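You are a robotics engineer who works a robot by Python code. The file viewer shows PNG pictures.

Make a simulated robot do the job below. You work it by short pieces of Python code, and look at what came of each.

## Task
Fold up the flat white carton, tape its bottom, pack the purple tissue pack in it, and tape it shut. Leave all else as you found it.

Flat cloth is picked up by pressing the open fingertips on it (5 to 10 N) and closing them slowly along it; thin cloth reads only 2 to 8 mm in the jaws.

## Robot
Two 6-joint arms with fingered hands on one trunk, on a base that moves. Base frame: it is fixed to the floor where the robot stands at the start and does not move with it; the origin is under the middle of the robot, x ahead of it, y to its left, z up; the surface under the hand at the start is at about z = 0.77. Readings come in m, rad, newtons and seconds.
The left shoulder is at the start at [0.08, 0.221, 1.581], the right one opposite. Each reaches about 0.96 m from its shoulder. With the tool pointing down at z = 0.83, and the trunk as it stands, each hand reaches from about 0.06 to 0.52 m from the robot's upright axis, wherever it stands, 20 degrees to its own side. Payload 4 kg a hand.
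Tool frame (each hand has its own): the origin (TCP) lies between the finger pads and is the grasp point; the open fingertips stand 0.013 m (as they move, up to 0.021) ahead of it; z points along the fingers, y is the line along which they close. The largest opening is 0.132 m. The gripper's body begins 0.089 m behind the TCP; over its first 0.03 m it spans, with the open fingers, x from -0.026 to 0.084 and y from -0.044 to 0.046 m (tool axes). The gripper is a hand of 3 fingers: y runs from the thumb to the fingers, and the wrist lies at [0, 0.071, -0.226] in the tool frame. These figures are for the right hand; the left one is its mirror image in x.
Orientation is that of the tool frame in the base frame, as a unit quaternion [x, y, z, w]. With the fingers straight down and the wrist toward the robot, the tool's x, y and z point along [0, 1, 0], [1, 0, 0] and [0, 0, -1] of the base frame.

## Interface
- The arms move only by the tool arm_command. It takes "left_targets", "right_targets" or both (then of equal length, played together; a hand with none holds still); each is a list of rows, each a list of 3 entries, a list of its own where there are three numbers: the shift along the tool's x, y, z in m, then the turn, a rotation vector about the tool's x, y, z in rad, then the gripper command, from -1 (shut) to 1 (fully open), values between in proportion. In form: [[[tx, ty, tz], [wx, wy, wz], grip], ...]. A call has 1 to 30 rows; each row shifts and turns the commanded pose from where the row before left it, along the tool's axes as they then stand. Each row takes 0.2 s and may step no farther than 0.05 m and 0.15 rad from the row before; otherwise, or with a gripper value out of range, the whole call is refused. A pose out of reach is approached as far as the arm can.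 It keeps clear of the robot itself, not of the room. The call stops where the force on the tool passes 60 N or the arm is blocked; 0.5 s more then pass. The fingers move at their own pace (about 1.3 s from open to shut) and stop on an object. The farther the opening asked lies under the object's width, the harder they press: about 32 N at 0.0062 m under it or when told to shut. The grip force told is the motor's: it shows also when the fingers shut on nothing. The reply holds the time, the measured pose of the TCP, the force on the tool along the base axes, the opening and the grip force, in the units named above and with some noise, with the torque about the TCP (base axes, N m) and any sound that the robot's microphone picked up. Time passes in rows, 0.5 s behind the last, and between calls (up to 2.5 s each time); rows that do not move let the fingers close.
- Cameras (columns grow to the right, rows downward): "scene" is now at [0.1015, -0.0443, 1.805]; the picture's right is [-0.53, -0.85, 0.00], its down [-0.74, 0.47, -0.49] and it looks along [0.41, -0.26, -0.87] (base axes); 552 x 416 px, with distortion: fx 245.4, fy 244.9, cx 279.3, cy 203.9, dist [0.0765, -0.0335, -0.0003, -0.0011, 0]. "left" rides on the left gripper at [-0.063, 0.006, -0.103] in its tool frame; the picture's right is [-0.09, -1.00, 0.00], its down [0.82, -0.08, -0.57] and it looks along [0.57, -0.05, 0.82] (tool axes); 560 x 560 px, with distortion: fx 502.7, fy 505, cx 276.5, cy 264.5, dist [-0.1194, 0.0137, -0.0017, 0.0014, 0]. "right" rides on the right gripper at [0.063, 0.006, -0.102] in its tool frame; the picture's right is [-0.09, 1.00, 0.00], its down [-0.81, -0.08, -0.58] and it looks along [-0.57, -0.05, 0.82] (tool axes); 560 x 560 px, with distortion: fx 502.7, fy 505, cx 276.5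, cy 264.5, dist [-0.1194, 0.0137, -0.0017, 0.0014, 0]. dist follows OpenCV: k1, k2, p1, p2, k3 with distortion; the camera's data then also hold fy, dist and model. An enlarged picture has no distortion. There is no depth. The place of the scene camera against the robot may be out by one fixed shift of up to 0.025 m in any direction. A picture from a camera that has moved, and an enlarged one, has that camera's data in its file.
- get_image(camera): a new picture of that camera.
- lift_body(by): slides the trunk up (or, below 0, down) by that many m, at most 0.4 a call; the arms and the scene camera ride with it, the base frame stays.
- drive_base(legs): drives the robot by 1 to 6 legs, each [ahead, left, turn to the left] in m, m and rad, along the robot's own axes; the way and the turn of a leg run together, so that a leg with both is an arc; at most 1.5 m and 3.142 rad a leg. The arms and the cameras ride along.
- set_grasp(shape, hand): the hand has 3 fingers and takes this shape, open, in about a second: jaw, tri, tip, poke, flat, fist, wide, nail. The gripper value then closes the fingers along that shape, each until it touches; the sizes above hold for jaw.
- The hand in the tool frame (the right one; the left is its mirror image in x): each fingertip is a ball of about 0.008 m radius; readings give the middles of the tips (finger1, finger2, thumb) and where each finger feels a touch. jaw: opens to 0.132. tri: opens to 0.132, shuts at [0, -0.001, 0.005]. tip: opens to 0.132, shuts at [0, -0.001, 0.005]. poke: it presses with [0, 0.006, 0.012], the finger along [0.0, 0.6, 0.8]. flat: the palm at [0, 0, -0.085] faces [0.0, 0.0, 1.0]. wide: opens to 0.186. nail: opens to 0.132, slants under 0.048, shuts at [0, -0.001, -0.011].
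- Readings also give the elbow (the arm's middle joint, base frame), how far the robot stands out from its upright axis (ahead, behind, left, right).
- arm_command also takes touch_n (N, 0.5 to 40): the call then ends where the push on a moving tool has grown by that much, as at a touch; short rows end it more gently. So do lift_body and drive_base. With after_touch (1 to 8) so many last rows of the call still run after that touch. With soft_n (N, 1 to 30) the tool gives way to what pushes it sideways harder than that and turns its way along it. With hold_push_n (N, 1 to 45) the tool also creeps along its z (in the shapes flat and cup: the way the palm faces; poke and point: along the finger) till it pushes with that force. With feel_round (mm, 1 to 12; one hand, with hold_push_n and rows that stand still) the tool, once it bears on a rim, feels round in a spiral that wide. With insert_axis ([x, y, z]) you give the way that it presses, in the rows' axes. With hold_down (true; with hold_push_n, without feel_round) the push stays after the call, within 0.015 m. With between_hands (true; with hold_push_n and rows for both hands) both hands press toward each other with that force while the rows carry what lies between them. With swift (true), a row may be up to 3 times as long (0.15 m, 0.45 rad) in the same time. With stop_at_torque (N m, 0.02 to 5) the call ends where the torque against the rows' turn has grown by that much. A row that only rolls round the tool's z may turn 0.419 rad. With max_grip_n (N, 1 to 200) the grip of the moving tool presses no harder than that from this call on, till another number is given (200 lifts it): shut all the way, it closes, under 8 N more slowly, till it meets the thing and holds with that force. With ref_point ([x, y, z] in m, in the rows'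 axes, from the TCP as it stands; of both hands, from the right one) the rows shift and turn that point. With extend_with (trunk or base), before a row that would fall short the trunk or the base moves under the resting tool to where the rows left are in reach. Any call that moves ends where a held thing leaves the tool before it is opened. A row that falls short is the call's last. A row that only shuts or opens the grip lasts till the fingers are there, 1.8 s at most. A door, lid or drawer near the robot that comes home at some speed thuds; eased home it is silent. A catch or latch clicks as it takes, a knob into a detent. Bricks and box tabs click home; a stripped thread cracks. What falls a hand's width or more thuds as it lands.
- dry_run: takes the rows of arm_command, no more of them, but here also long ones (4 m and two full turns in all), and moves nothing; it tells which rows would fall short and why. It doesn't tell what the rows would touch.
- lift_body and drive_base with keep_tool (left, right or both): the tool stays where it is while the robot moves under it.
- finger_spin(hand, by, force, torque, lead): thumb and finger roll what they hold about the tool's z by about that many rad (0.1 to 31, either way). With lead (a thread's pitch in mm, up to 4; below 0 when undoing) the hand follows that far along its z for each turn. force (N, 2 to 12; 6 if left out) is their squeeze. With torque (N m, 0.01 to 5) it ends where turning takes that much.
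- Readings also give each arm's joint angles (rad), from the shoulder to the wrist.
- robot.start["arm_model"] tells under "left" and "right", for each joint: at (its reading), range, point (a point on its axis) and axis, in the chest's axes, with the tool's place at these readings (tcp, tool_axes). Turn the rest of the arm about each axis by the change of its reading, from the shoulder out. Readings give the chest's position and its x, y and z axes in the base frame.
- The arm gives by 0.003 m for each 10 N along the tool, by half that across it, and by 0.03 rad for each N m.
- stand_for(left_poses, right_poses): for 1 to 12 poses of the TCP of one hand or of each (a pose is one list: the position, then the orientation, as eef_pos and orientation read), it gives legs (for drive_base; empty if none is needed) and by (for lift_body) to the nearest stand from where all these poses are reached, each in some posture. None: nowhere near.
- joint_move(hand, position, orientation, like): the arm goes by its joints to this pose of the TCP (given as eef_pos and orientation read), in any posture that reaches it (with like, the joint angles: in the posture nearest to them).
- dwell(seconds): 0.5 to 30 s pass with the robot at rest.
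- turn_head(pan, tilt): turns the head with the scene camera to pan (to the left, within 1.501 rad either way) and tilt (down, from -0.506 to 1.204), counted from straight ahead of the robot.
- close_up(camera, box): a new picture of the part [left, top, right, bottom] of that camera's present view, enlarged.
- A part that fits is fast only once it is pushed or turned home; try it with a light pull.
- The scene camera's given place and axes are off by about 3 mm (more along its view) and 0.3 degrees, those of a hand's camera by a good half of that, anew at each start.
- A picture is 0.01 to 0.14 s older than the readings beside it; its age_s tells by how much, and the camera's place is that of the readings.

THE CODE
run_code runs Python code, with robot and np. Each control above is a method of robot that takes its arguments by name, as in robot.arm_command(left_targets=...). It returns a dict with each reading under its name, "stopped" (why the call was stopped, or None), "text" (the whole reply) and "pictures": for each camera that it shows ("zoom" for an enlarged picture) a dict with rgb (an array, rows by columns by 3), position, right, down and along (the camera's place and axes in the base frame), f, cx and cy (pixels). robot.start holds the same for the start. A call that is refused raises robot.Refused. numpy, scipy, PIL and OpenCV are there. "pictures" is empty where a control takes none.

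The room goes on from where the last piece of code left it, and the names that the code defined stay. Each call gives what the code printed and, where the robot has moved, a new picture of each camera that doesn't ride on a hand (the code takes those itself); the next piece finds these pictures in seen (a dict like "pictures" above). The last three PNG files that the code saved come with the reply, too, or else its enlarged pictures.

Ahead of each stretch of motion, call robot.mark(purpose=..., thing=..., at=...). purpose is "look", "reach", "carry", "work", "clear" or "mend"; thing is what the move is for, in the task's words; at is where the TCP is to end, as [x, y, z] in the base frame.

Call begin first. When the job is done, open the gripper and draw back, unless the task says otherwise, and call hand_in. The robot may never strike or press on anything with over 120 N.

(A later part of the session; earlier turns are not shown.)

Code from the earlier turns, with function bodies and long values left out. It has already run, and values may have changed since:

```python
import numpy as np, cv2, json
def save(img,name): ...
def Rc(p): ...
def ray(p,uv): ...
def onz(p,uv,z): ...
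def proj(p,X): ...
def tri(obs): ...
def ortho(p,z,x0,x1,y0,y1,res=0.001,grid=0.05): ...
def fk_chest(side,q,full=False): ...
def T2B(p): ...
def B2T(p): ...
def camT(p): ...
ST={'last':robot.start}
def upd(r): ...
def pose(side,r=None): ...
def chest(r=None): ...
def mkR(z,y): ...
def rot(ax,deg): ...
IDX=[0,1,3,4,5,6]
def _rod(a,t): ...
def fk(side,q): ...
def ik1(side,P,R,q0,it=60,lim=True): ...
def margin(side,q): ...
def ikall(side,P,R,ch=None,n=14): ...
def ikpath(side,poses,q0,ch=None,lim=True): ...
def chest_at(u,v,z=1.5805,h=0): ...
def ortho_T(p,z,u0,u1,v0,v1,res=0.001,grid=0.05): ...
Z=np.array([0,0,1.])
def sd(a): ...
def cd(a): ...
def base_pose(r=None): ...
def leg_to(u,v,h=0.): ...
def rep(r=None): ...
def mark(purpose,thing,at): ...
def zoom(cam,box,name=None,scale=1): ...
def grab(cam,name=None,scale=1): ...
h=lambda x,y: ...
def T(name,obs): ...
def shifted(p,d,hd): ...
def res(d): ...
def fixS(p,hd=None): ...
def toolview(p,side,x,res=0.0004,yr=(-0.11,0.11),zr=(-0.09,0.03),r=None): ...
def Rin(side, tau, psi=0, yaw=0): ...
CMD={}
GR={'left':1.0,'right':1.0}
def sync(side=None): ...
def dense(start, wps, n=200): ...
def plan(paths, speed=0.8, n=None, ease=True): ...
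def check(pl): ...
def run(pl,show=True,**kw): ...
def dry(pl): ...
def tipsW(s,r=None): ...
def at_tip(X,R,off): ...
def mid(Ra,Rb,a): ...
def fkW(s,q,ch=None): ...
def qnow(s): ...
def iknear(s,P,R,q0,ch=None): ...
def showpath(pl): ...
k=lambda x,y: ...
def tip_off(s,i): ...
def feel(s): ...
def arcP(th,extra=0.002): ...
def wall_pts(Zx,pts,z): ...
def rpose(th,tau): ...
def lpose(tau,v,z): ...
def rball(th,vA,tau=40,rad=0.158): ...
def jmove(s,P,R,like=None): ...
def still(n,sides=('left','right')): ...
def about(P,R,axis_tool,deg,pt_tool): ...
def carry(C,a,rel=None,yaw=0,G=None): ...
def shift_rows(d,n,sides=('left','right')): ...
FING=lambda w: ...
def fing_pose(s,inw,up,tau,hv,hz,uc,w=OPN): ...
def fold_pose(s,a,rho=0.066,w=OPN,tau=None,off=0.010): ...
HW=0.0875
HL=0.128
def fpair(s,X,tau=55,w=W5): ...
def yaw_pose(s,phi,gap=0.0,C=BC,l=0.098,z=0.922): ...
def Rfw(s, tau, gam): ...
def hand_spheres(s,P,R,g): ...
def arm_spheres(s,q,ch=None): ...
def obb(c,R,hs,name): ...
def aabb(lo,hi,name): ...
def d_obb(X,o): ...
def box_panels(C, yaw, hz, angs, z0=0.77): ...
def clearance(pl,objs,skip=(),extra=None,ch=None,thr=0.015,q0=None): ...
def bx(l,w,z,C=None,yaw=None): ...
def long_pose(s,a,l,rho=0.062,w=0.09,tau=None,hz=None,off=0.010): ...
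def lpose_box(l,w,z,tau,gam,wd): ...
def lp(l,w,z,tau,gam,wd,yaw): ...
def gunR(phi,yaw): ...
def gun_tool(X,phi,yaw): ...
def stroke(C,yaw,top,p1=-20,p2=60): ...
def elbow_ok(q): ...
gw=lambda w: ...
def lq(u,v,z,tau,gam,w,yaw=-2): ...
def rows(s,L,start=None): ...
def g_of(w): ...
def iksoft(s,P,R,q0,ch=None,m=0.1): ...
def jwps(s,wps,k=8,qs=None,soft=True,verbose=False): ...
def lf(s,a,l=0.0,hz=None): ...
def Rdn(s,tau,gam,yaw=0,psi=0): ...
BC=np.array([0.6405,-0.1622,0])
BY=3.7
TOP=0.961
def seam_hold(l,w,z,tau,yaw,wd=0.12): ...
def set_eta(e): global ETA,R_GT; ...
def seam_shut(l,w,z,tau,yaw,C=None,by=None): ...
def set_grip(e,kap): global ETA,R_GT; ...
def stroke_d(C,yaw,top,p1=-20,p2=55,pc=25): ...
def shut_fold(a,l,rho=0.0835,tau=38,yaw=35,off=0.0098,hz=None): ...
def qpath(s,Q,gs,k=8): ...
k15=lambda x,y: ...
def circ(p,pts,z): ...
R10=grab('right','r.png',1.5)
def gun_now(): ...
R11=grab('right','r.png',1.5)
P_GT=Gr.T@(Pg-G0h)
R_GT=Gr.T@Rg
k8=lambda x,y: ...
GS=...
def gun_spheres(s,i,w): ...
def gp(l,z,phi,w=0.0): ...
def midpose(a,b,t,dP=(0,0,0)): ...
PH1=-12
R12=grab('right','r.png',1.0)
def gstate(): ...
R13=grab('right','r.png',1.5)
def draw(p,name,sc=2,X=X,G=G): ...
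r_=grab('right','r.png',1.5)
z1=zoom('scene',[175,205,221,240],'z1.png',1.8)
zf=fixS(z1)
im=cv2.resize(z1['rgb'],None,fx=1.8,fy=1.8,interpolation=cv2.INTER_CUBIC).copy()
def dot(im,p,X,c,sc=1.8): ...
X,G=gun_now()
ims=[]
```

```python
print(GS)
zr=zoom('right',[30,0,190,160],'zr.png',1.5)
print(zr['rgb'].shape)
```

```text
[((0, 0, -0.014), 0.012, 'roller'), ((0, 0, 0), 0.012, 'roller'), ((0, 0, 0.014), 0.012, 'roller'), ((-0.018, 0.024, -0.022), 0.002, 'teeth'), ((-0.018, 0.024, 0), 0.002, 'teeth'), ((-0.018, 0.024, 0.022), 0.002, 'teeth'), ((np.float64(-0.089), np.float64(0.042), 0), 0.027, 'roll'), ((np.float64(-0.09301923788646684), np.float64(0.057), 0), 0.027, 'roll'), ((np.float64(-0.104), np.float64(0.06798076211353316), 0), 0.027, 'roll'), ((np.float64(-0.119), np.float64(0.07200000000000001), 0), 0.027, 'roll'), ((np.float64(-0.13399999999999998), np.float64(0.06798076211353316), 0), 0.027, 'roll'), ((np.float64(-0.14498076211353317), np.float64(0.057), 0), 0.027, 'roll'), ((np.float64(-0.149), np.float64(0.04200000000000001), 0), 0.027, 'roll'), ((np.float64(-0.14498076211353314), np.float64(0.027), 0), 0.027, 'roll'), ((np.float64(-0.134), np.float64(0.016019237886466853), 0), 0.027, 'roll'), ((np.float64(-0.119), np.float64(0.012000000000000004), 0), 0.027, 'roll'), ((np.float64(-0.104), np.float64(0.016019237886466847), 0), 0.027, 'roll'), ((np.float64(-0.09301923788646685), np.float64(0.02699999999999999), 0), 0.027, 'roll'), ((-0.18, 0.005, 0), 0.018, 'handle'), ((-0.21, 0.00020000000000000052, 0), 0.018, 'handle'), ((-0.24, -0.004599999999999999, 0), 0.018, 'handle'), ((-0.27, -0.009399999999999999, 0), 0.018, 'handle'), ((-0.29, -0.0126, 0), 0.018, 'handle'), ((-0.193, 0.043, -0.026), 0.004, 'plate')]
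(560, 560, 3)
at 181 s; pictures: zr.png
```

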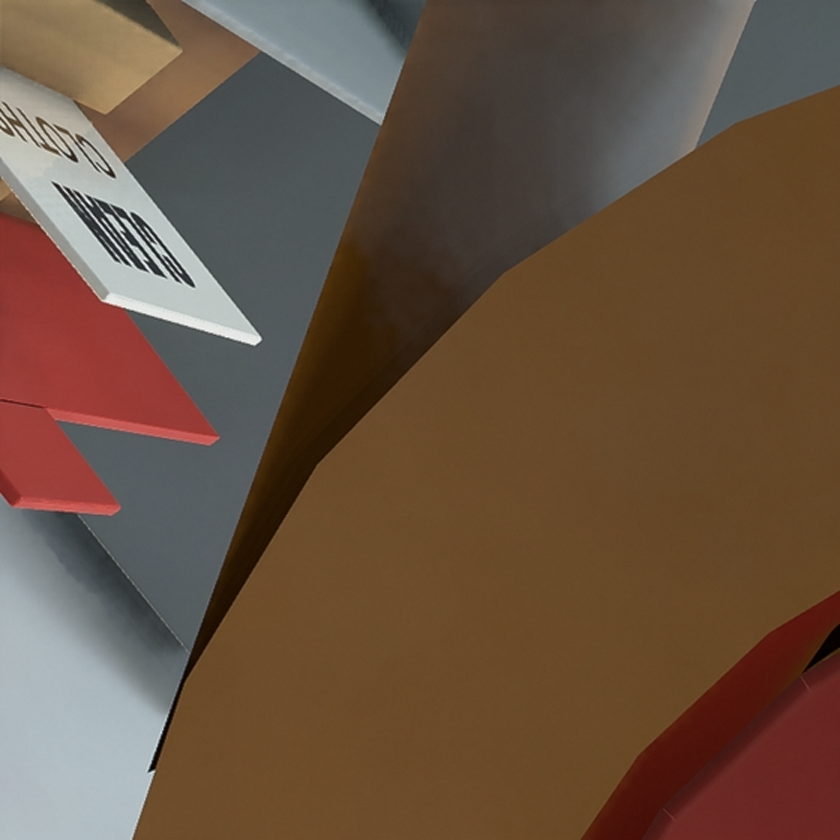

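```python
X,G=gun_now()
def ongun(p,uv,e3):
    v=ray(p,uv)@G; o=(np.array(p['position'])-X)@G; t=(e3-o[2])/v[:,2]; return o+v*t[:,None]
f15=lambda x,y:((x-0.25)/1.5,(y-0.25)/1.5)
for e3 in (0.022,0.024,0.026):
    A=ongun(zr,[f15(149,772),f15(428,0)],e3); B=ongun(zr,[f15(697,148),f15(755,0)],e3-0.048)
    print(e3,A.round(4).tolist(),B.round(4).tolist())
    d=(A[1]-A[0])[:2]; d/=np.linalg.norm(d); print('  dir',np.degrees(np.arctan2(d[1],d[0])).round(1),'e2 at e1=0',(A[0][1]-A[0][0]*d[1]/d[0]).round(4))
    d=(B[1]-B[0])[:2]; d/=np.linalg.norm(d); print('  dir',np.degrees(np.arctan2(d[1],d[0])).round(1),'e2 at e1=0',(B[0][1]-B[0][0]*d[1]/d[0]).round(4))
f18=lambda x,y:((x-0.4)/1.8,(y-0.4)/1.8)
# rays of roller end silhouettes in the gun frame
o=(np.array(zf['position'])-X)@G
for nm,uv in (('right near',(707,435)),('right far',(620,311)),('left near',(419,628)),('left far',(329,506)),('roll corner R',(443,95)),('roll corner L',(150,283))):
    v=(ray(zf,[f18(*uv)])@G)[0]
    print(nm,[ (o+v*(e1-o[0])/v[0]).round(4).tolist() for e1 in ((0,-0.01,-0.02) if 'roll ' not in nm else (-0.12,))])
print(o)
```

```text
0.022 [[-0.0823, 0.075, 0.022], [-0.0618, 0.0499, 0.022]] [[-0.061, 0.0509, -0.026], [-0.0557, 0.0445, -0.026]]
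  dir -50.8 e2 at e1=0 -0.0259
  dir -50.2 e2 at e1=0 -0.0223
0.024 [[-0.0824, 0.074, 0.024], [-0.0624, 0.0494, 0.024]] [[-0.0614, 0.0506, -0.024], [-0.0561, 0.0443, -0.024]]
  dir -50.8 e2 at e1=0 -0.0271
  dir -50.2 e2 at e1=0 -0.0231
0.026 [[-0.0826, 0.0731, 0.026], [-0.0629, 0.049, 0.026]] [[-0.0618, 0.0503, -0.022], [-0.0566, 0.044, -0.022]]
  dir -50.8 e2 at e1=0 -0.0282
  dir -50.2 e2 at e1=0 -0.0239
right near [[0.0, -0.0033, 0.0327], [-0.01, -0.0119, 0.0324], [-0.02, -0.0205, 0.0322]]
right far [[0.0, 0.0285, 0.0324], [-0.01, 0.0194, 0.0322], [-0.02, 0.0103, 0.0319]]
left near [[0.0, -0.0054, -0.0184], [-0.01, -0.0139, -0.0179], [-0.02, -0.0225, -0.0174]]
left far [[0.0, 0.0257, -0.0203], [-0.01, 0.0167, -0.0197], [-0.02, 0.0076, -0.0192]]
roll corner R [[-0.12, -0.0301, 0.0264]]
roll corner L [[-0.12, -0.0322, -0.018]]
[-0.6554 -0.5671  0.0166]
at 181 s; pictures: none, as the robot has not moved
```

```python
dG=np.array([-0.008,0.003,0.0045])
P_GT=P_GT-dG
GS=[(tuple(np.array(c)-(dG if t!='roller' and t!='teeth' else 0)*np.array([1,1,0])),r_,t) for c,r_,t in GS]
gstate()
pl=plan({'right':[gp(0.125,0.979,PH1),gp(0.147,0.972,PH1),gp(0.151,0.955,PH1)]},speed=0.35)
print(len(pl['right'])); check(pl)
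mark('mend','tape gun: back to the far wall to start the strip again',pl['right'][-1][0])
r=run(pl); gstate()
z1=zoom('scene',[165,190,221,232],'z1.png',1.8)
```

```text
roller l,w,z [ 0.0848 -0.0046  0.9765] F(l,w,z) [0.4 0.2 0.1] left F [-1.6  0.8 11.3] []
7
 check right n 7 maxerr 0.0002 minmargin 0.70 maxdq 0.09 end q [-0.    0.52  1.   -2.11  1.14  0.47]
t=182.7 stopped: None | base [ 0.2   -0.15  -0.003] chest z 1.501
  left [ 0.5492 -0.164   0.9681] z [ 0.39 -0.49 -0.78] y [ 0.49 -0.61  0.62] F [-1.9 -0.  11.4] M [-0.02 -0.12  0.03] w 0.0 g 5.0 q [-0.66 -0.29  2.14 -0.   -1.87 -0.23]
  right [ 0.8535 -0.1512  1.0564] z [-0.21  0.95 -0.23] y [-0.87 -0.08  0.49] F [ 0.1  0.6 -4.6] M [-0.04 -0.02  0.01] w 0.107 g 32.1 q [-0.    0.51  1.02 -2.12  1.14  0.48]
   ['right_touch: [[0.0108, 0.0531, 0.0065], [-0.0112, 0.0541, 0.0059], [0.0003, -0.0523, 0.0056]]']
   err right [ 1.3  0.8 -0.9] mm [-0.2 -0.   0.1]
roller l,w,z [0.1523 0.0003 0.954 ] F(l,w,z) [ 0.2  0.6 -0.6] left F [-1.9  0.1 11.4] []
at 183 s; pictures: scene, z1.png
```

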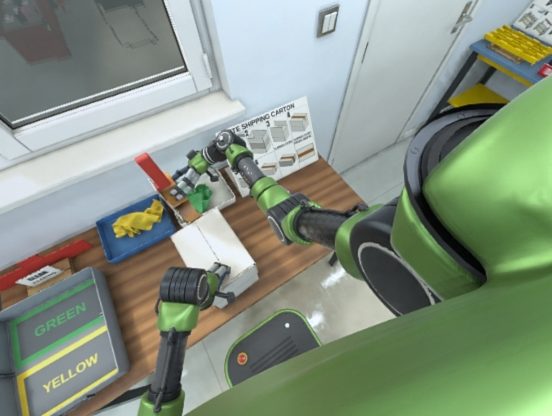

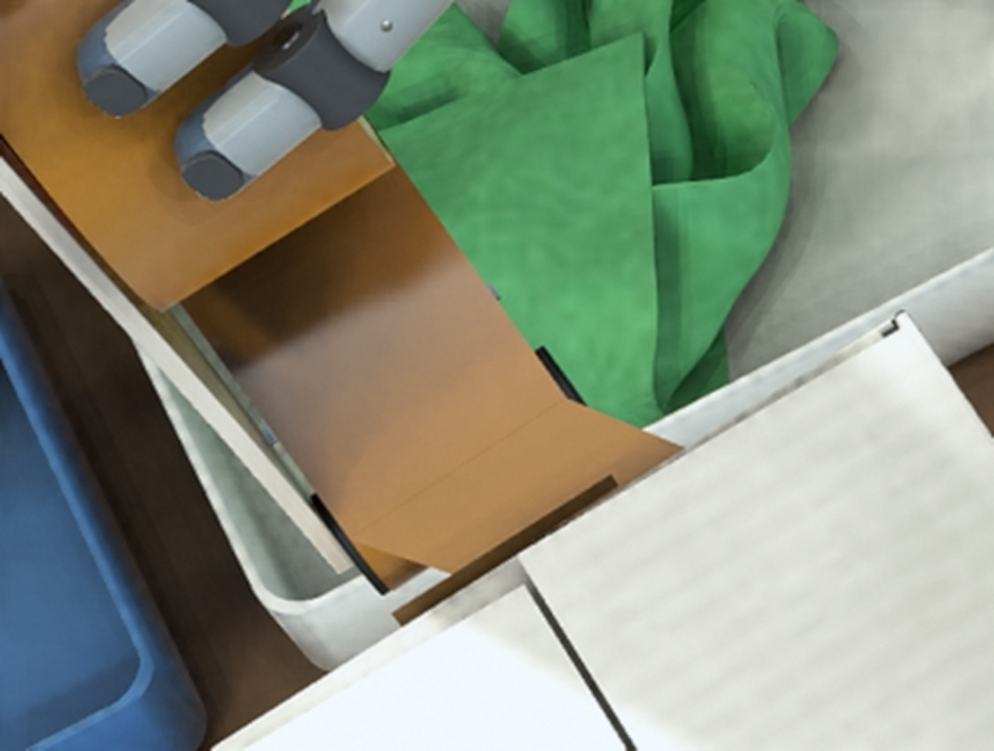

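```python
TT=0.9595; RR_=0.012
def corner_cmd(th,F,lc=0.128,zc=TT,c0=0.00035,ct=0.0017):
    n=np.array([cd(th),sd(th)]); t=np.array([0.86,-0.51])
    act=np.array([lc,zc])+RR_*n
    return act-F*(c0*n+ct*t*(t@n))
for th in (0,20,40,60,80,90): print(th,corner_cmd(th,6).round(4))
wp=[gp(*corner_cmd(25,4),PH1),gp(*corner_cmd(55,7),PH1),gp(0.128,0.9665,PH1),gp(0.095,0.9665,PH1)]
pl=plan({'right':wp},n=9)
print(len(pl['right'])); check(pl)
mark('work','tape gun: roll the tape over the far edge onto the bottom seam',pl['right'][-1][0])
r=run(pl); gstate()
z1=zoom('scene',[165,195,221,237],'z1.png',1.8)
```

```text
0 [0.1304 0.964 ]
20 [0.1317 0.9662]
40 [0.1327 0.9676]
60 [0.1331 0.968 ]
80 [0.1328 0.9674]
90 [0.1325 0.9667]
9
 check right n 9 maxerr 0.0001 minmargin 0.71 maxdq 0.05 end q [ 0.01  0.34  1.32 -2.16  1.22  0.59]
t=184.9 stopped: None | base [ 0.2   -0.15  -0.003] chest z 1.503
  left [ 0.549  -0.1647  0.9688] z [ 0.39 -0.49 -0.78] y [ 0.49 -0.61  0.62] F [-2.   1.9 12. ] M [-0.07 -0.07 -0.05] w 0.0 g 5.1 q [-0.66 -0.29  2.13 -0.   -1.87 -0.24]
  right [ 0.7971 -0.1564  1.0716] z [-0.21  0.95 -0.22] y [-0.86 -0.08  0.5 ] F [0.8 0.5 4. ] M [ 0.02  0.39 -0.02] w 0.1063 g 32.8 q [ 0.    0.33  1.34 -2.16  1.23  0.61]
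   ['right_touch: [[0.0112, 0.0539, 0.0061], [-0.0115, 0.0557, 0.0047], [-0.0006, -0.05, 0.0066]]']
   err right [ 0.8 -0.7  2.8] mm [ 0.1  0.7 -0.1]
roller l,w,z [ 0.0946 -0.0004  0.97  ] F(l,w,z) [0.8 0.5 8. ] left F [-1.9  2.  12. ] ['heard: rip']
at 185 s; pictures: scene, z1.png
```

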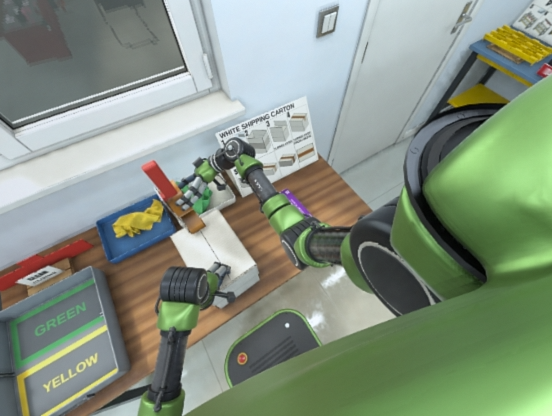

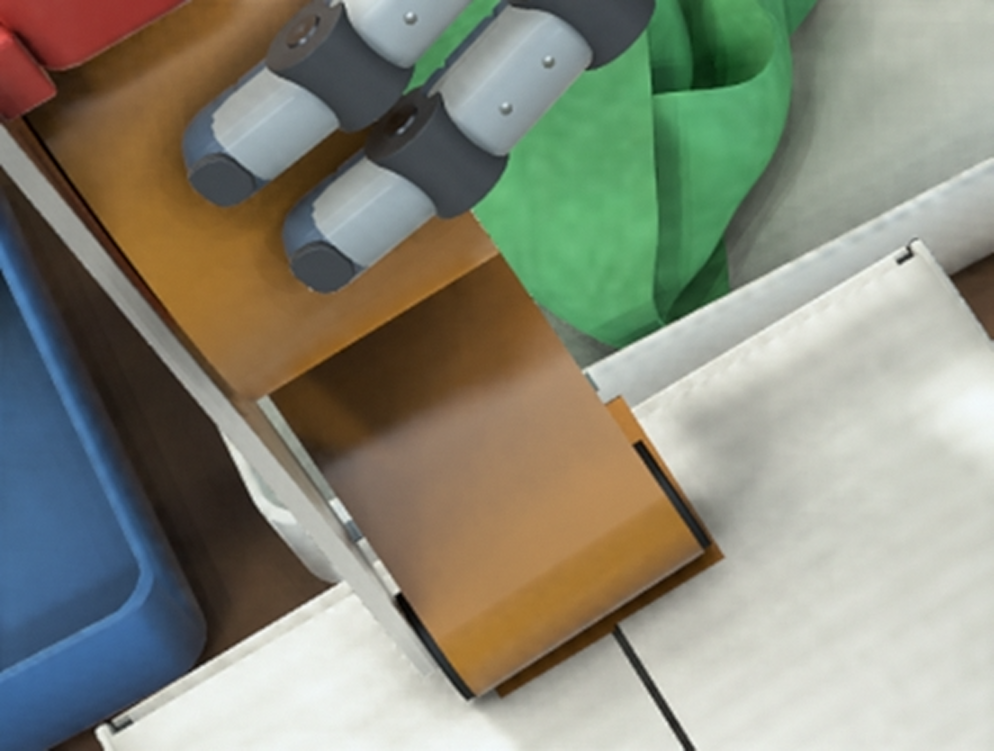

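```python
pl=plan({'right':[gp(-0.02,0.9665,0)]},n=12)
check(pl)
mark('work','tape gun: roll the tape along the bottom seam',pl['right'][-1][0])
r=run(pl); gstate()
z1=zoom('scene',[165,200,261,272],'z1.png',1.8)
```

```text
check right n 12 maxerr 0.0002 minmargin 0.71 maxdq 0.06 end q [ 0.04 -0.08  1.84 -2.09  1.19  0.48]
t=187.8 stopped: None | base [ 0.2   -0.15  -0.003] chest z 1.501
  left [ 0.549  -0.1648  0.9687] z [ 0.39 -0.49 -0.78] y [ 0.49 -0.61  0.62] F [-1.2  0.7 10.6] M [ 0.01 -0.08 -0.01] w 0.0 g 5.5 q [-0.66 -0.28  2.13 -0.   -1.87 -0.24]
  right [ 0.6594 -0.1658  1.0812] z [-0.17  0.96 -0.24] y [-0.95 -0.09  0.31] F [ 1.  -0.   6.4] M [ 0.07  0.23 -0.01] w 0.1063 g 31.8 q [ 0.04 -0.08  1.86 -2.09  1.21  0.49]
   ['right_touch: [[0.0115, 0.0535, 0.0054], [-0.012, 0.0563, 0.005], [-0.0003, -0.0512, 0.0064]]']
   err right [ 0.4 -0.7  1.9] mm [0.2 0.3 0.3]
roller l,w,z [-0.0203 -0.0005  0.9687] F(l,w,z) [ 1.  -0.1 10.4] left F [-1.2  0.8 10.6] ['heard: rip, rip']
at 188 s; pictures: scene, z1.png
```

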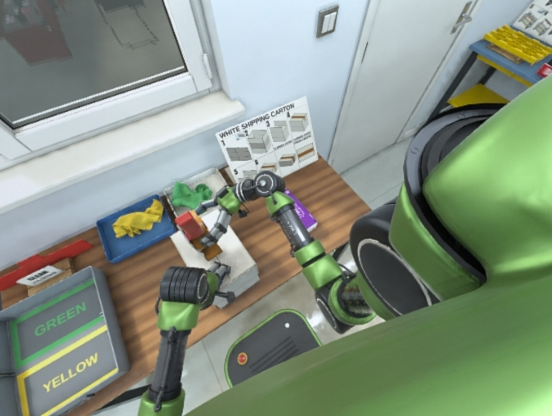

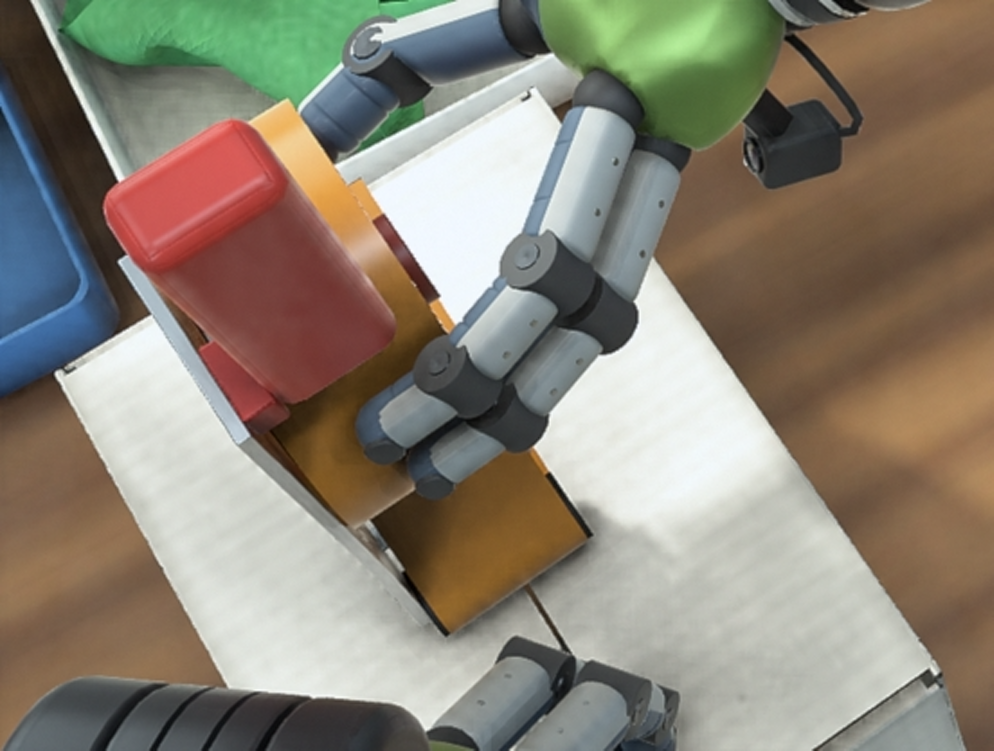

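```python
def near_cmd(th,F,**k):
    c=corner_cmd(th,F,**k); return (-c[0],c[1])
wpR=[gp(-0.122,0.9668,40),gp(*near_cmd(60,7),44),gp(*near_cmd(20,6),48),gp(-0.1315,0.950,50),gp(-0.1315,TT-0.056,50),gp(-0.1315,TT-0.056,25)]
plR=plan({'right':wpR},speed=0.4)
check(plR); 
Q,E=ikpath('right',[(p,r) for p,r,g in plR['right']],qnow('right')); print(np.round(np.array(Q)[::3][:,IDX],2))
for l_,w_,yw,ta in ((0.01,0.06,35,38),(0.01,0.06,20,38),(0.03,0.06,10,38),(-0.03,0.06,20,38),(-0.03,0.06,10,38)):
    L_=seam_shut(l_,w_,TOP+0.007,ta,yw)
    plL=plan({'left':[seam_shut(-0.088,0.006,TOP+0.02,38,35),seam_shut(-0.06,0.055,TOP+0.025,38,(35+yw)/2),seam_shut(l_,w_,TOP+0.012,ta,yw)]},speed=0.5)
    print(l_,w_,yw); check(plL); clearance(plL,[],extra=gun_spheres)
    qL=ikpath('left',[(p,r) for p,r,g in plL['left']],qnow('left'))[0][-1]
    clearance({'right':plR['right'],'left':[L_]*len(plR['right'])},[],extra=gun_spheres,q0={'left':qL})
print(len(plR['right'])); dry(plR)
```

```text
check right n 27 maxerr 0.0002 minmargin 0.44 maxdq 0.11 end q [ 0.18 -0.56  1.96 -1.61  1.1  -0.4 ]
[[ 0.04 -0.1   1.86 -2.08  1.19  0.46]
 [ 0.07 -0.24  1.97 -1.97  1.12  0.26]
 [ 0.1  -0.39  2.05 -1.81  1.07 -0.01]
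 [ 0.15 -0.54  2.1  -1.62  1.08 -0.32]
 [ 0.24 -0.67  2.11 -1.45  1.18 -0.63]
 [ 0.33 -0.71  2.02 -1.32  1.33 -0.9 ]
 [ 0.33 -0.65  1.84 -1.3   1.36 -1.01]
 [ 0.28 -0.64  1.89 -1.4   1.24 -0.8 ]
 [ 0.2  -0.59  1.94 -1.55  1.13 -0.52]]
0.01 0.06 35
 check left n 8 maxerr 0.0002 minmargin 0.06 maxdq 0.10 end q [-0.32 -0.11  2.   -0.02 -1.92 -0.58]
   clr arms (0.0141, 7, 'finger', 'teeth')
   clr arms (0.0133, 0, 'finger', 'teeth')
0.01 0.06 20
 check left n 8 maxerr 0.0002 minmargin 0.06 maxdq 0.17 end q [-0.27 -0.07  1.96 -0.03 -1.91 -0.89]
   clr arms (0.0157, 7, 'finger', 'teeth')
   clr arms (0.0144, 0, 'finger', 'teeth')
0.03 0.06 10
 check left n 10 maxerr 0.0002 minmargin 0.06 maxdq 0.16 end q [-0.23  0.01  1.87 -0.03 -1.9  -1.11]
   clr arms (0.0189, 8, 'finger', 'teeth')
   clr arms (0.0223, 0, 'finger', 'teeth')
-0.03 0.06 20
 check left n 7 maxerr 0.0001 minmargin 0.06 maxdq 0.16 end q [-0.32 -0.17  2.06 -0.03 -1.91 -0.85]
   clr arms (0.0252, 6, 'ftip', 'roller')
   clr arms (0.0147, 4, 'finger', 'teeth')
-0.03 0.06 10
 check left n 9 maxerr 0.0001 minmargin 0.06 maxdq 0.16 end q [-0.29 -0.14  2.03 -0.03 -1.91 -1.05]
   clr arms (0.026, 8, 'ttip', 'roller')
   clr arms (0.0165, 4, 'finger', 'teeth')
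27
right hand would fall short: row 12, 13, 14, 15, 16, 17, 18, 19 (row 12: the arm would meet the robot's body; short by 0.004 m and 0.017 rad; another posture of the arm reaches the last pose; with extend_with the robot looks for a place from which the rows are in reach)
right fingertips at the last pose, as now bent (base frame): [[0.372, -0.295, 1.0], [0.368, -0.289, 1.023], [0.483, -0.314, 1.027]]
at 188 s; pictures: scene
```

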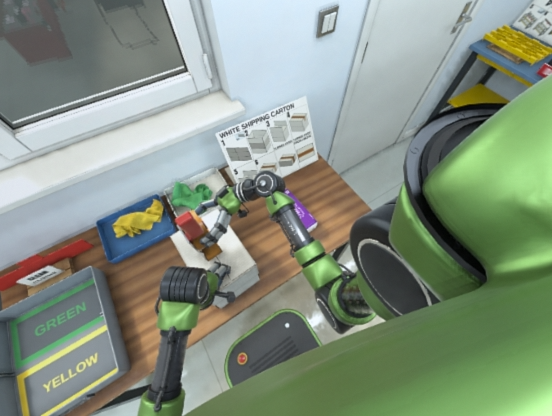

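```python
print(ST['last']['text'])
def dry_shift(pl,d):
    out={}
    for s,L in pl.items():
        L2=[(CMD[s][0]+d,CMD[s][1],GR[s])]+[(p+d,r,g) for p,r,g in L]
        out[s]=L2
    dry(out)
plR=plan({'right':wpR},speed=0.45)
for du in (0.05,0.08,0.11):
    print('---',du); dry_shift(plR,np.array([du,0,0]))
```

```text
clock: 187.8
left_eef_pos: [0.4807, -0.3123, 0.9687]
left_orientation: [0.926, 0.183, 0.064, 0.324]
left_contact_force: [-1.0, 1.0, 10.6]
left_still pressing with: 12
left_moment: [-0.01, -0.08, -0.01]
left_gripper_width: 0.0
left_finger_force: 5.5
left_shape: wide
left_fingertips: [[-0.0122, 0.0028, 0.0042], [0.012, 0.0016, 0.0042], [0.0001, -0.0003, 0.0008]]
left_joint angles: [-0.661, -0.284, 0.0, 2.129, -0.005, -1.869, -0.236]
left_elbow: [0.2501, 0.0415, 1.1341]
right_eef_pos: [0.5864, -0.3442, 1.0812]
right_orientation: [-0.426, 0.662, 0.48, 0.387]
right_contact_force: [1.0, -0.3, 6.4]
right_moment: [0.13, 0.2, -0.01]
right_gripper_width: 0.1063
right_finger_force: 31.8
right_shape: jaw
right_fingertips: [[0.012, 0.0587, 0.0068], [-0.012, 0.0606, 0.0058], [0.0005, -0.0554, 0.0058]]
right_touch: [[0.0115, 0.0535, 0.0054], [-0.012, 0.0563, 0.005], [-0.0003, -0.0512, 0.0064]]
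right_joint angles: [0.04, -0.082, 0.0, 1.857, -2.089, 1.206, 0.492]
right_elbow: [0.1721, -0.4401, 1.1249]
right joints allow a turn about the tool's z of: [1.396, -2.094]
trunk travel left (down, up): [-0.753, 0.087]
robot x, y, heading: [0.1499, -0.2006, -0.287]
stands out: [0.54, 0.29, 0.339, 0.299]
chest position: [0.1505, -0.2029, 1.501]
chest axes: [[0.9594, -0.2822, -0.0001], [0.2822, 0.9594, -0.0001], [0.0001, 0.0, 1.0]]
head pan, tilt: [-0.562, 1.056]
heard: rip, rip
--- 0.05
right hand would fall short: row 15, 16 (row 15: the arm would meet the robot's body; short by 0.011 m and 0.052 rad; another posture of the arm reaches the last pose; with extend_with the robot looks for a place from which the rows are in reach)
right fingertips at the last pose, as now bent (base frame): [[0.42, -0.309, 1.0], [0.416, -0.303, 1.023], [0.531, -0.328, 1.027]]
--- 0.08
every row is in reach
right fingertips at the last pose, as now bent (base frame): [[0.449, -0.317, 1.0], [0.445, -0.311, 1.023], [0.56, -0.336, 1.027]]
--- 0.11
every row is in reach
right fingertips at the last pose, as now bent (base frame): [[0.478, -0.325, 1.0], [0.474, -0.319, 1.023], [0.588, -0.345, 1.027]]
at 188 s; pictures: scene
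```

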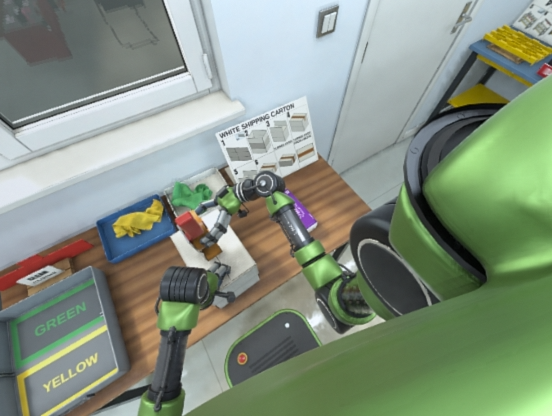

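```python
for ub,zc in ((0.10,1.501),(0.11,1.501),(0.10,1.54)):
    ch=chest_at(ub,-0.15,zc)
    for nm,L_ in (('now',(*CMD['left'],-1)),('a',seam_shut(-0.03,0.06,TOP+0.007,38,35)),('b',seam_shut(-0.03,0.06,TOP+0.007,38,25)),('c',seam_shut(-0.05,0.06,TOP+0.007,38,25))):
        Q,E=ikpath('left',[(L_[0],L_[1])]*3,qnow('left'),ch); print(ub,zc,nm,np.round(Q[-1][IDX],2),E[-1].round(4),round(margin('left',Q[-1]),2))
```

```text
0.1 1.501 now [-0.49 -0.05  1.92 -0.01 -1.89 -0.41] 0.0 0.12
0.1 1.501 a [-0.28  0.03  1.83 -0.02 -1.89 -0.62] 0.0 0.11
0.1 1.501 b [-0.25  0.06  1.8  -0.03 -1.89 -0.82] 0.0 0.12
0.1 1.501 c [-0.27  0.01  1.86 -0.03 -1.89 -0.81] 0.0001 0.11
0.11 1.501 now [-0.5  -0.07  1.94 -0.01 -1.89 -0.4 ] 0.0 0.11
0.11 1.501 a [-0.29  0.01  1.86 -0.02 -1.9  -0.61] 0.0 0.11
0.11 1.501 b [-0.26  0.03  1.83 -0.03 -1.89 -0.82] 0.0002 0.12
0.11 1.501 c [-0.28 -0.02  1.89 -0.03 -1.9  -0.8 ] 0.0001 0.11
0.1 1.54 now [-0.49 -0.07  1.82 -0.01 -1.78 -0.41] 0.0 0.23
0.1 1.54 a [-0.28  0.02  1.73 -0.02 -1.78 -0.62] 0.0 0.22
0.1 1.54 b [-0.25  0.04  1.71 -0.03 -1.77 -0.82] 0.0 0.23
0.1 1.54 c [-0.27 -0.01  1.76 -0.03 -1.78 -0.8 ] 0.0001 0.23
at 188 s; pictures: none, as the robot has not moved
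```

```python
mark('work','tape gun: make room to roll the tape down the near wall',CMD['right'][0])
r=upd(robot.drive_base(legs=[leg_to(0.10,-0.15,0)],keep_tool='both')); rep(r); gstate()
print('errs',[(np.round((pose(s)[0]-CMD[s][0])*1000,1)) for s in ('left','right')])
print([l for l in r['text'].split('\n') if 'press' in l])
```

```text
t=190.6 stopped: None | base [ 0.099 -0.151  0.002] chest z 1.503
  left [ 0.5475 -0.1665  0.9677] z [ 0.38 -0.49 -0.78] y [ 0.49 -0.61  0.62] F [-3.  -0.8 11.8] M [-0.06 -0.03 -0.07] w 0.0 g 4.7 q [-0.49 -0.06  1.92 -0.01 -1.89 -0.41]
  right [ 0.6592 -0.1666  1.0822] z [-0.17  0.96 -0.24] y [-0.95 -0.09  0.31] F [-1.3  0.3  4.9] M [ 0.03  0.44 -0.05] w 0.1063 g 32.3 q [ 0.03  0.18  1.55 -2.08  1.18  0.46]
   ['right_touch: [[0.0112, 0.0547, 0.0059], [-0.0125, 0.0556, 0.0042], [0.0007, -0.0491, 0.0064]]']
roller l,w,z [-0.0213 -0.0009  0.9699] F(l,w,z) [-1.3  0.4  8.9] left F [-3.  -0.6 11.8] ['heard: rip, rip']
errs [array([-1.6, -2.6, -0.4]), array([ 0.2, -1.5,  2.9])]
['left_still pressing with: 12']
at 191 s; pictures: scene
```

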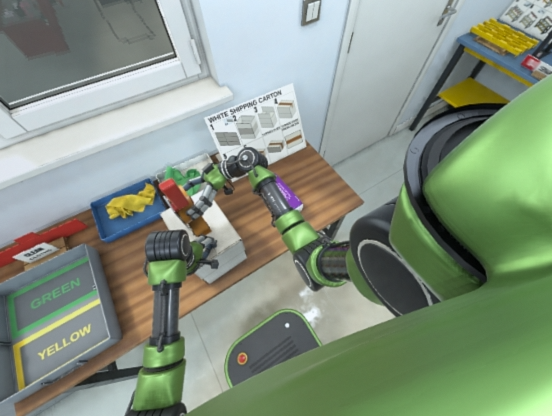

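```python
z1=zoom('scene',[160,190,266,290],'z1.png',1.8); zf=fixS(z1)
im=cv2.resize(z1['rgb'],None,fx=1.8,fy=1.8,interpolation=cv2.INTER_CUBIC).copy()
for l in np.linspace(-HL,HL,9):
    for w in (-HW,0,HW): dot(im,zf,bx(l,w,TT),(0,0,255))
for w in np.linspace(-HW,HW,7):
    for l in (-HL,HL): dot(im,zf,bx(l,w,TT),(0,0,255))
save(im,'z1.png')
```

```text
at 191 s; pictures: z1.png
```

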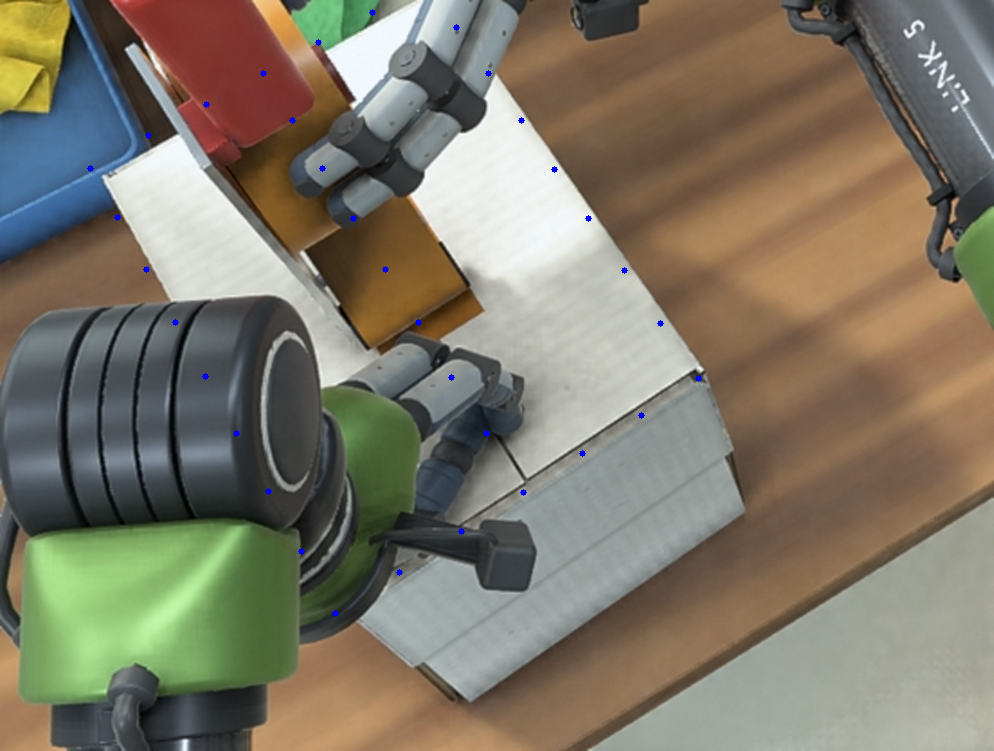

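```python
sync('left')
plL=plan({'left':[seam_shut(-0.089,0.008,TOP+0.018,38,35),seam_shut(-0.072,0.052,TOP+0.020,38,30),seam_shut(-0.04,0.059,TOP+0.0085,38,25)]},speed=0.5)
check(plL); clearance(plL,[],extra=gun_spheres)
mark('reach','white carton: hold it by the left flap, clear of the tape gun',plL['left'][-1][0])
r=run(plL); gstate()
```

```text
check left n 6 maxerr 0.0002 minmargin 0.07 maxdq 0.13 end q [-0.26  0.04  1.82 -0.03 -1.89 -0.81]
   clr arms (0.027, 5, 'finger', 'roller')
t=192.5 stopped: None | base [ 0.099 -0.151  0.002] chest z 1.502
  left [ 0.5965 -0.1045  0.9697] z [ 0.3  -0.54 -0.79] y [ 0.38 -0.69  0.61] F [-1.8 -0.2  4.9] M [-0.03 -0.03  0.  ] w 0.0 g 5.3 q [-0.26  0.03  1.84 -0.03 -1.89 -0.81]
  right [ 0.6598 -0.1667  1.0827] z [-0.17  0.96 -0.24] y [-0.95 -0.09  0.31] F [ 1.7  0.8 -0.6] M [0.02 0.03 0.02] w 0.1063 g 32.1 q [ 0.04  0.18  1.56 -2.08  1.18  0.47]
   ['right_touch: [[0.0109, 0.0537, 0.006], [-0.0122, 0.0546, 0.0053], [0.0006, -0.0511, 0.005]]']
   err left [ 0.3  0.3 -1.4] mm [0.2 0.  0.1]
roller l,w,z [-0.021  -0.0008  0.9705] F(l,w,z) [1.8 0.7 3.4] left F [-1.8 -0.1  4.9] []
at 193 s; pictures: scene
```

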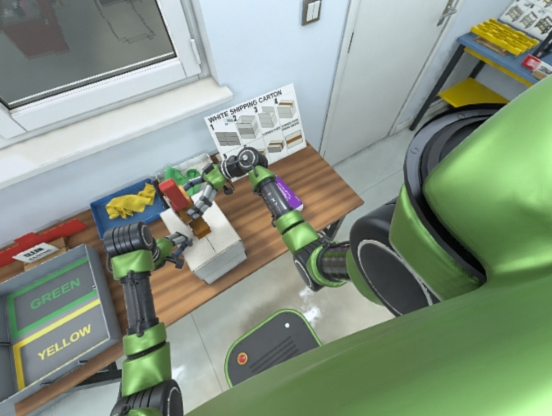

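```python
mark('work','white carton: hold it down for taping',CMD['left'][0])
r=run(still(4,('left',)),hold_push_n=16,hold_down=True,insert_axis=[float(x) for x in CMD['left'][1].T@(-Z)]); gstate()
print([l for l in r['text'].split('\n') if 'press' in l])
sync('right')
BC=np.array(BC[:2])+np.array([0,-0.001])
wpR=[gp(-0.027,0.9668,3),gp(-0.120,0.9670,38)]
plR=plan({'right':wpR},speed=0.45); check(plR)
mark('work','tape gun: roll the tape along the bottom seam to the near edge',plR['right'][-1][0])
r=run(plR); gstate()
z1=zoom('scene',[160,190,266,290],'z1.png',1.8); zf=fixS(z1)
```

```text
t=193.5 stopped: None | base [ 0.099 -0.151  0.002] chest z 1.503
  left [ 0.5968 -0.1042  0.9692] z [ 0.3  -0.54 -0.79] y [ 0.38 -0.69  0.62] F [-4.3  1.9 15.7] M [-0.05 -0.16  0.  ] w 0.0 g 4.7 q [-0.26  0.03  1.83 -0.03 -1.88 -0.82]
  right [ 0.6593 -0.1665  1.0827] z [-0.17  0.96 -0.24] y [-0.95 -0.09  0.31] F [-0.4  0.5 -1. ] M [-0.02  0.05  0.03] w 0.1064 g 31.7 q [ 0.04  0.18  1.55 -2.08  1.18  0.47]
   ['left_mean force: [-3.57, 1.54, 11.39]', 'right_mean force: [0.22, -0.15, -0.92]', 'right_touch: [[0.0107, 0.0549, 0.006], [-0.0121, 0.0543, 0.0042], [-0.0006, -0.051, 0.0061]]']
   err left [ 0.6  0.6 -1.9] mm [ 0.  -0.4  0.1]
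roller l,w,z [-0.0214 -0.0006  0.9705] F(l,w,z) [ 0.2 -0.1  3.1] left F [-3.8  0.7 11.4] []
['left_still pressing with: 16']
 check right n 13 maxerr 0.0002 minmargin 0.60 maxdq 0.10 end q [ 0.13 -0.38  1.96 -1.54  1.06 -0.44]
t=196.8 stopped: None | base [ 0.099 -0.151  0.002] chest z 1.502
  left [ 0.5978 -0.1039  0.9679] z [ 0.3  -0.54 -0.79] y [ 0.37 -0.69  0.62] F [-3.4  0.1 14.5] M [-0.06 -0.16 -0.02] w 0.0 g 5.1 q [-0.26  0.03  1.83 -0.03 -1.87 -0.82]
  right [ 0.4828 -0.1813  1.0822] z [ 0.01  0.97 -0.24] y [-0.93 -0.08 -0.37] F [0.8 0.9 5.5] M [ 0.03 -0.54  0.03] w 0.1064 g 32.1 q [ 0.13 -0.39  1.98 -1.52  1.06 -0.46]
   ['left_touch: [-, [0.0095, 0.0021, 0.01], -]', 'right_touch: [[0.0108, 0.0534, 0.0069], [-0.0117, 0.0552, 0.0057], [0.0, -0.0507, 0.0065]]']
   err right [ 0.8 -2.   2.8] mm [ 0.2 -1.1 -0.1]
roller l,w,z [-0.1172 -0.0018  0.9706] F(l,w,z) [0.8 0.8 9.5] left F [-3.3  0.3 14.5] ['heard: rip, rip']
at 197 s; pictures: scene, z1.png
```

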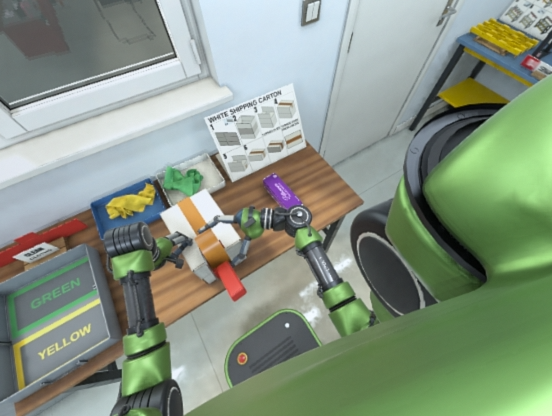

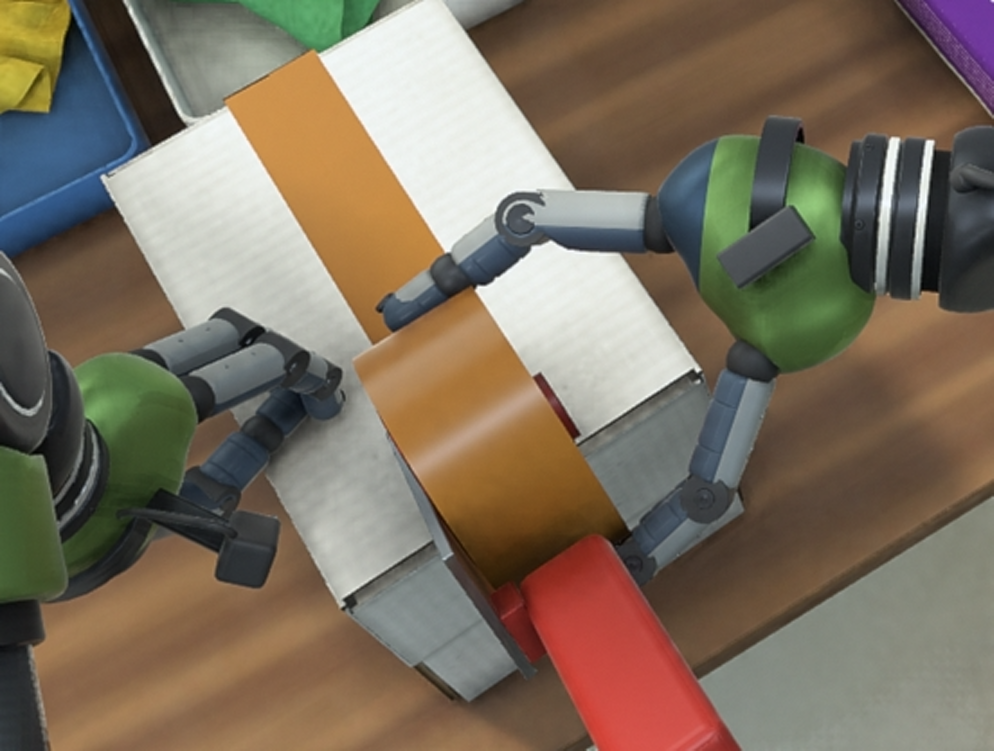

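```python
wpR=[gp(*near_cmd(60,7),44),gp(*near_cmd(20,6),48),gp(-0.1315,0.950,50),gp(-0.1315,TT-0.054,50)]
plR=plan({'right':wpR},speed=0.25); check(plR)
print([np.round((rot(Z,-BY)@(p-r_@R_GT.T@P_GT-np.array([*BC,0])))[[0,2]],4).tolist() for p,r_,g in plR['right']])
mark('work','tape gun: roll the tape over the near edge and down the end wall',plR['right'][-1][0])
r=run(plR); gstate()
z1=zoom('scene',[160,200,266,300],'z1.png',1.8); zf=fixS(z1)
```

```text
check right n 12 maxerr 0.0002 minmargin 0.59 maxdq 0.07 end q [ 0.17 -0.42  1.72 -1.26  1.19 -0.96]
[[-0.1225, 0.9673], [-0.1271, 0.9676], [-0.1313, 0.9677], [-0.133, 0.9677], [-0.1326, 0.9674], [-0.1318, 0.9652], [-0.132, 0.9542], [-0.1315, 0.9424], [-0.1315, 0.9306], [-0.1315, 0.9187], [-0.1315, 0.9097], [-0.1315, 0.9055]]
t=199.8 stopped: None | base [ 0.099 -0.151  0.002] chest z 1.503
  left [ 0.5968 -0.1026  0.9672] z [ 0.31 -0.54 -0.79] y [ 0.37 -0.69  0.62] F [-2.1 -0.2 15.3] M [-0.06 -0.16  0.  ] w 0.0 g 4.6 q [-0.26  0.03  1.83 -0.03 -1.87 -0.82]
  right [ 0.4455 -0.1847  1.0133] z [ 0.06  0.98 -0.2 ] y [-0.81 -0.07 -0.58] F [-1.4  1.4 17.2] M [ 0.2  -1.56  0.05] w 0.0725 g 32.1 q [ 0.18 -0.43  1.73 -1.22  1.22 -1.01]
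   ['left_touch: [-, [0.0089, 0.0017, 0.012], -]', 'right_touch: [[0.0076, 0.0323, 0.0047], [-0.013, 0.0493, 0.0046], [0.0017, -0.0432, 0.0048]]']
   err right [-2.6 -2.7  6.1] mm [ 1.  -2.9  0.2]
roller l,w,z [-0.1292 -0.001   0.9149] F(l,w,z) [-1.3  1.4 21.2] left F [-2.1 -0.1 15.3] []
at 200 s; pictures: scene, z1.png
```

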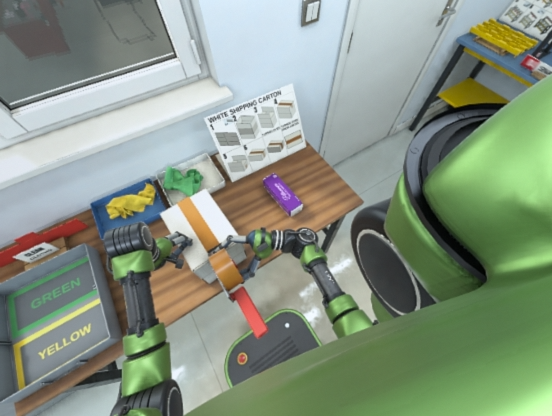

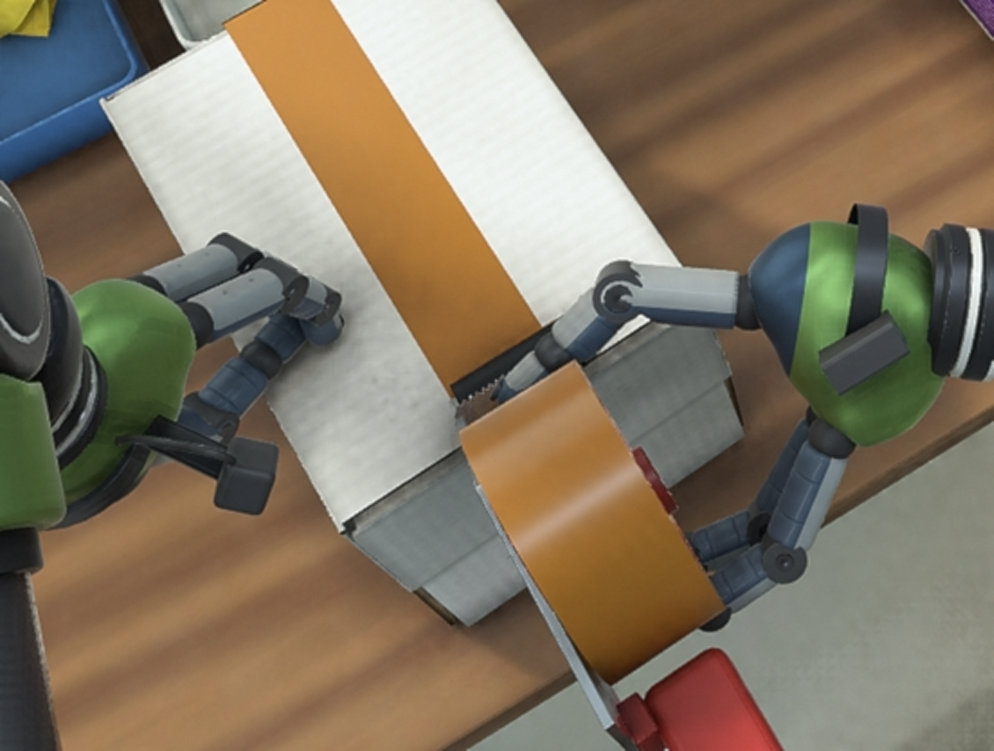

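```python
print(ST['last']['text'])
R14=grab('right','r.png',1.5); L14=grab('left','l.png',1.5)
z2=zoom('scene',[190,240,286,345],'z2.png',1.8); zf2=fixS(z2)
```

```text
clock: 199.8
left_eef_pos: [0.544, -0.266, 0.9672]
left_orientation: [0.939, 0.102, 0.041, 0.325]
left_contact_force: [-2.1, 0.4, 15.3]
left_still pressing with: 16
left_moment: [-0.1, -0.14, 0.0]
left_gripper_width: 0.0
left_finger_force: 4.6
left_shape: wide
left_fingertips: [[-0.0127, 0.0035, 0.0047], [0.0118, 0.0041, 0.0055], [0.0003, 0.0011, 0.0013]]
left_touch: [-, [0.0089, 0.0017, 0.012], -]
left_joint angles: [-0.257, 0.026, 0.0, 1.829, -0.028, -1.869, -0.815]
left_elbow: [0.233, -0.0119, 1.1308]
right_eef_pos: [0.3758, -0.3023, 1.0133]
right_orientation: [0.621, -0.463, -0.185, -0.605]
right_contact_force: [-1.0, 1.7, 17.2]
right_moment: [-0.25, -1.55, 0.05]
right_gripper_width: 0.0725
right_finger_force: 32.1
right_shape: jaw
right_fingertips: [[0.0116, 0.036, 0.0065], [-0.0118, 0.0524, 0.0053], [0.0, -0.0468, 0.0026]]
right_touch: [[0.0076, 0.0323, 0.0047], [-0.013, 0.0493, 0.0046], [0.0017, -0.0432, 0.0048]]
right_joint angles: [0.178, -0.426, 0.0, 1.728, -1.223, 1.222, -1.007]
right_elbow: [-0.0385, -0.3565, 1.1421]
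right joints allow a turn about the tool's z of: [2.793, -1.222]
trunk travel left (down, up): [-0.755, 0.085]
robot x, y, heading: [0.053, -0.1728, -0.282]
stands out: [0.523, 0.29, 0.308, 0.32]
chest position: [0.0528, -0.1739, 1.5031]
chest axes: [[0.9593, -0.2822, 0.0017], [0.2822, 0.9593, 0.0002], [-0.0017, 0.0003, 1.0]]
head pan, tilt: [-0.562, 1.056]
at 200 s; pictures: r.png, l.png, z2.png
```

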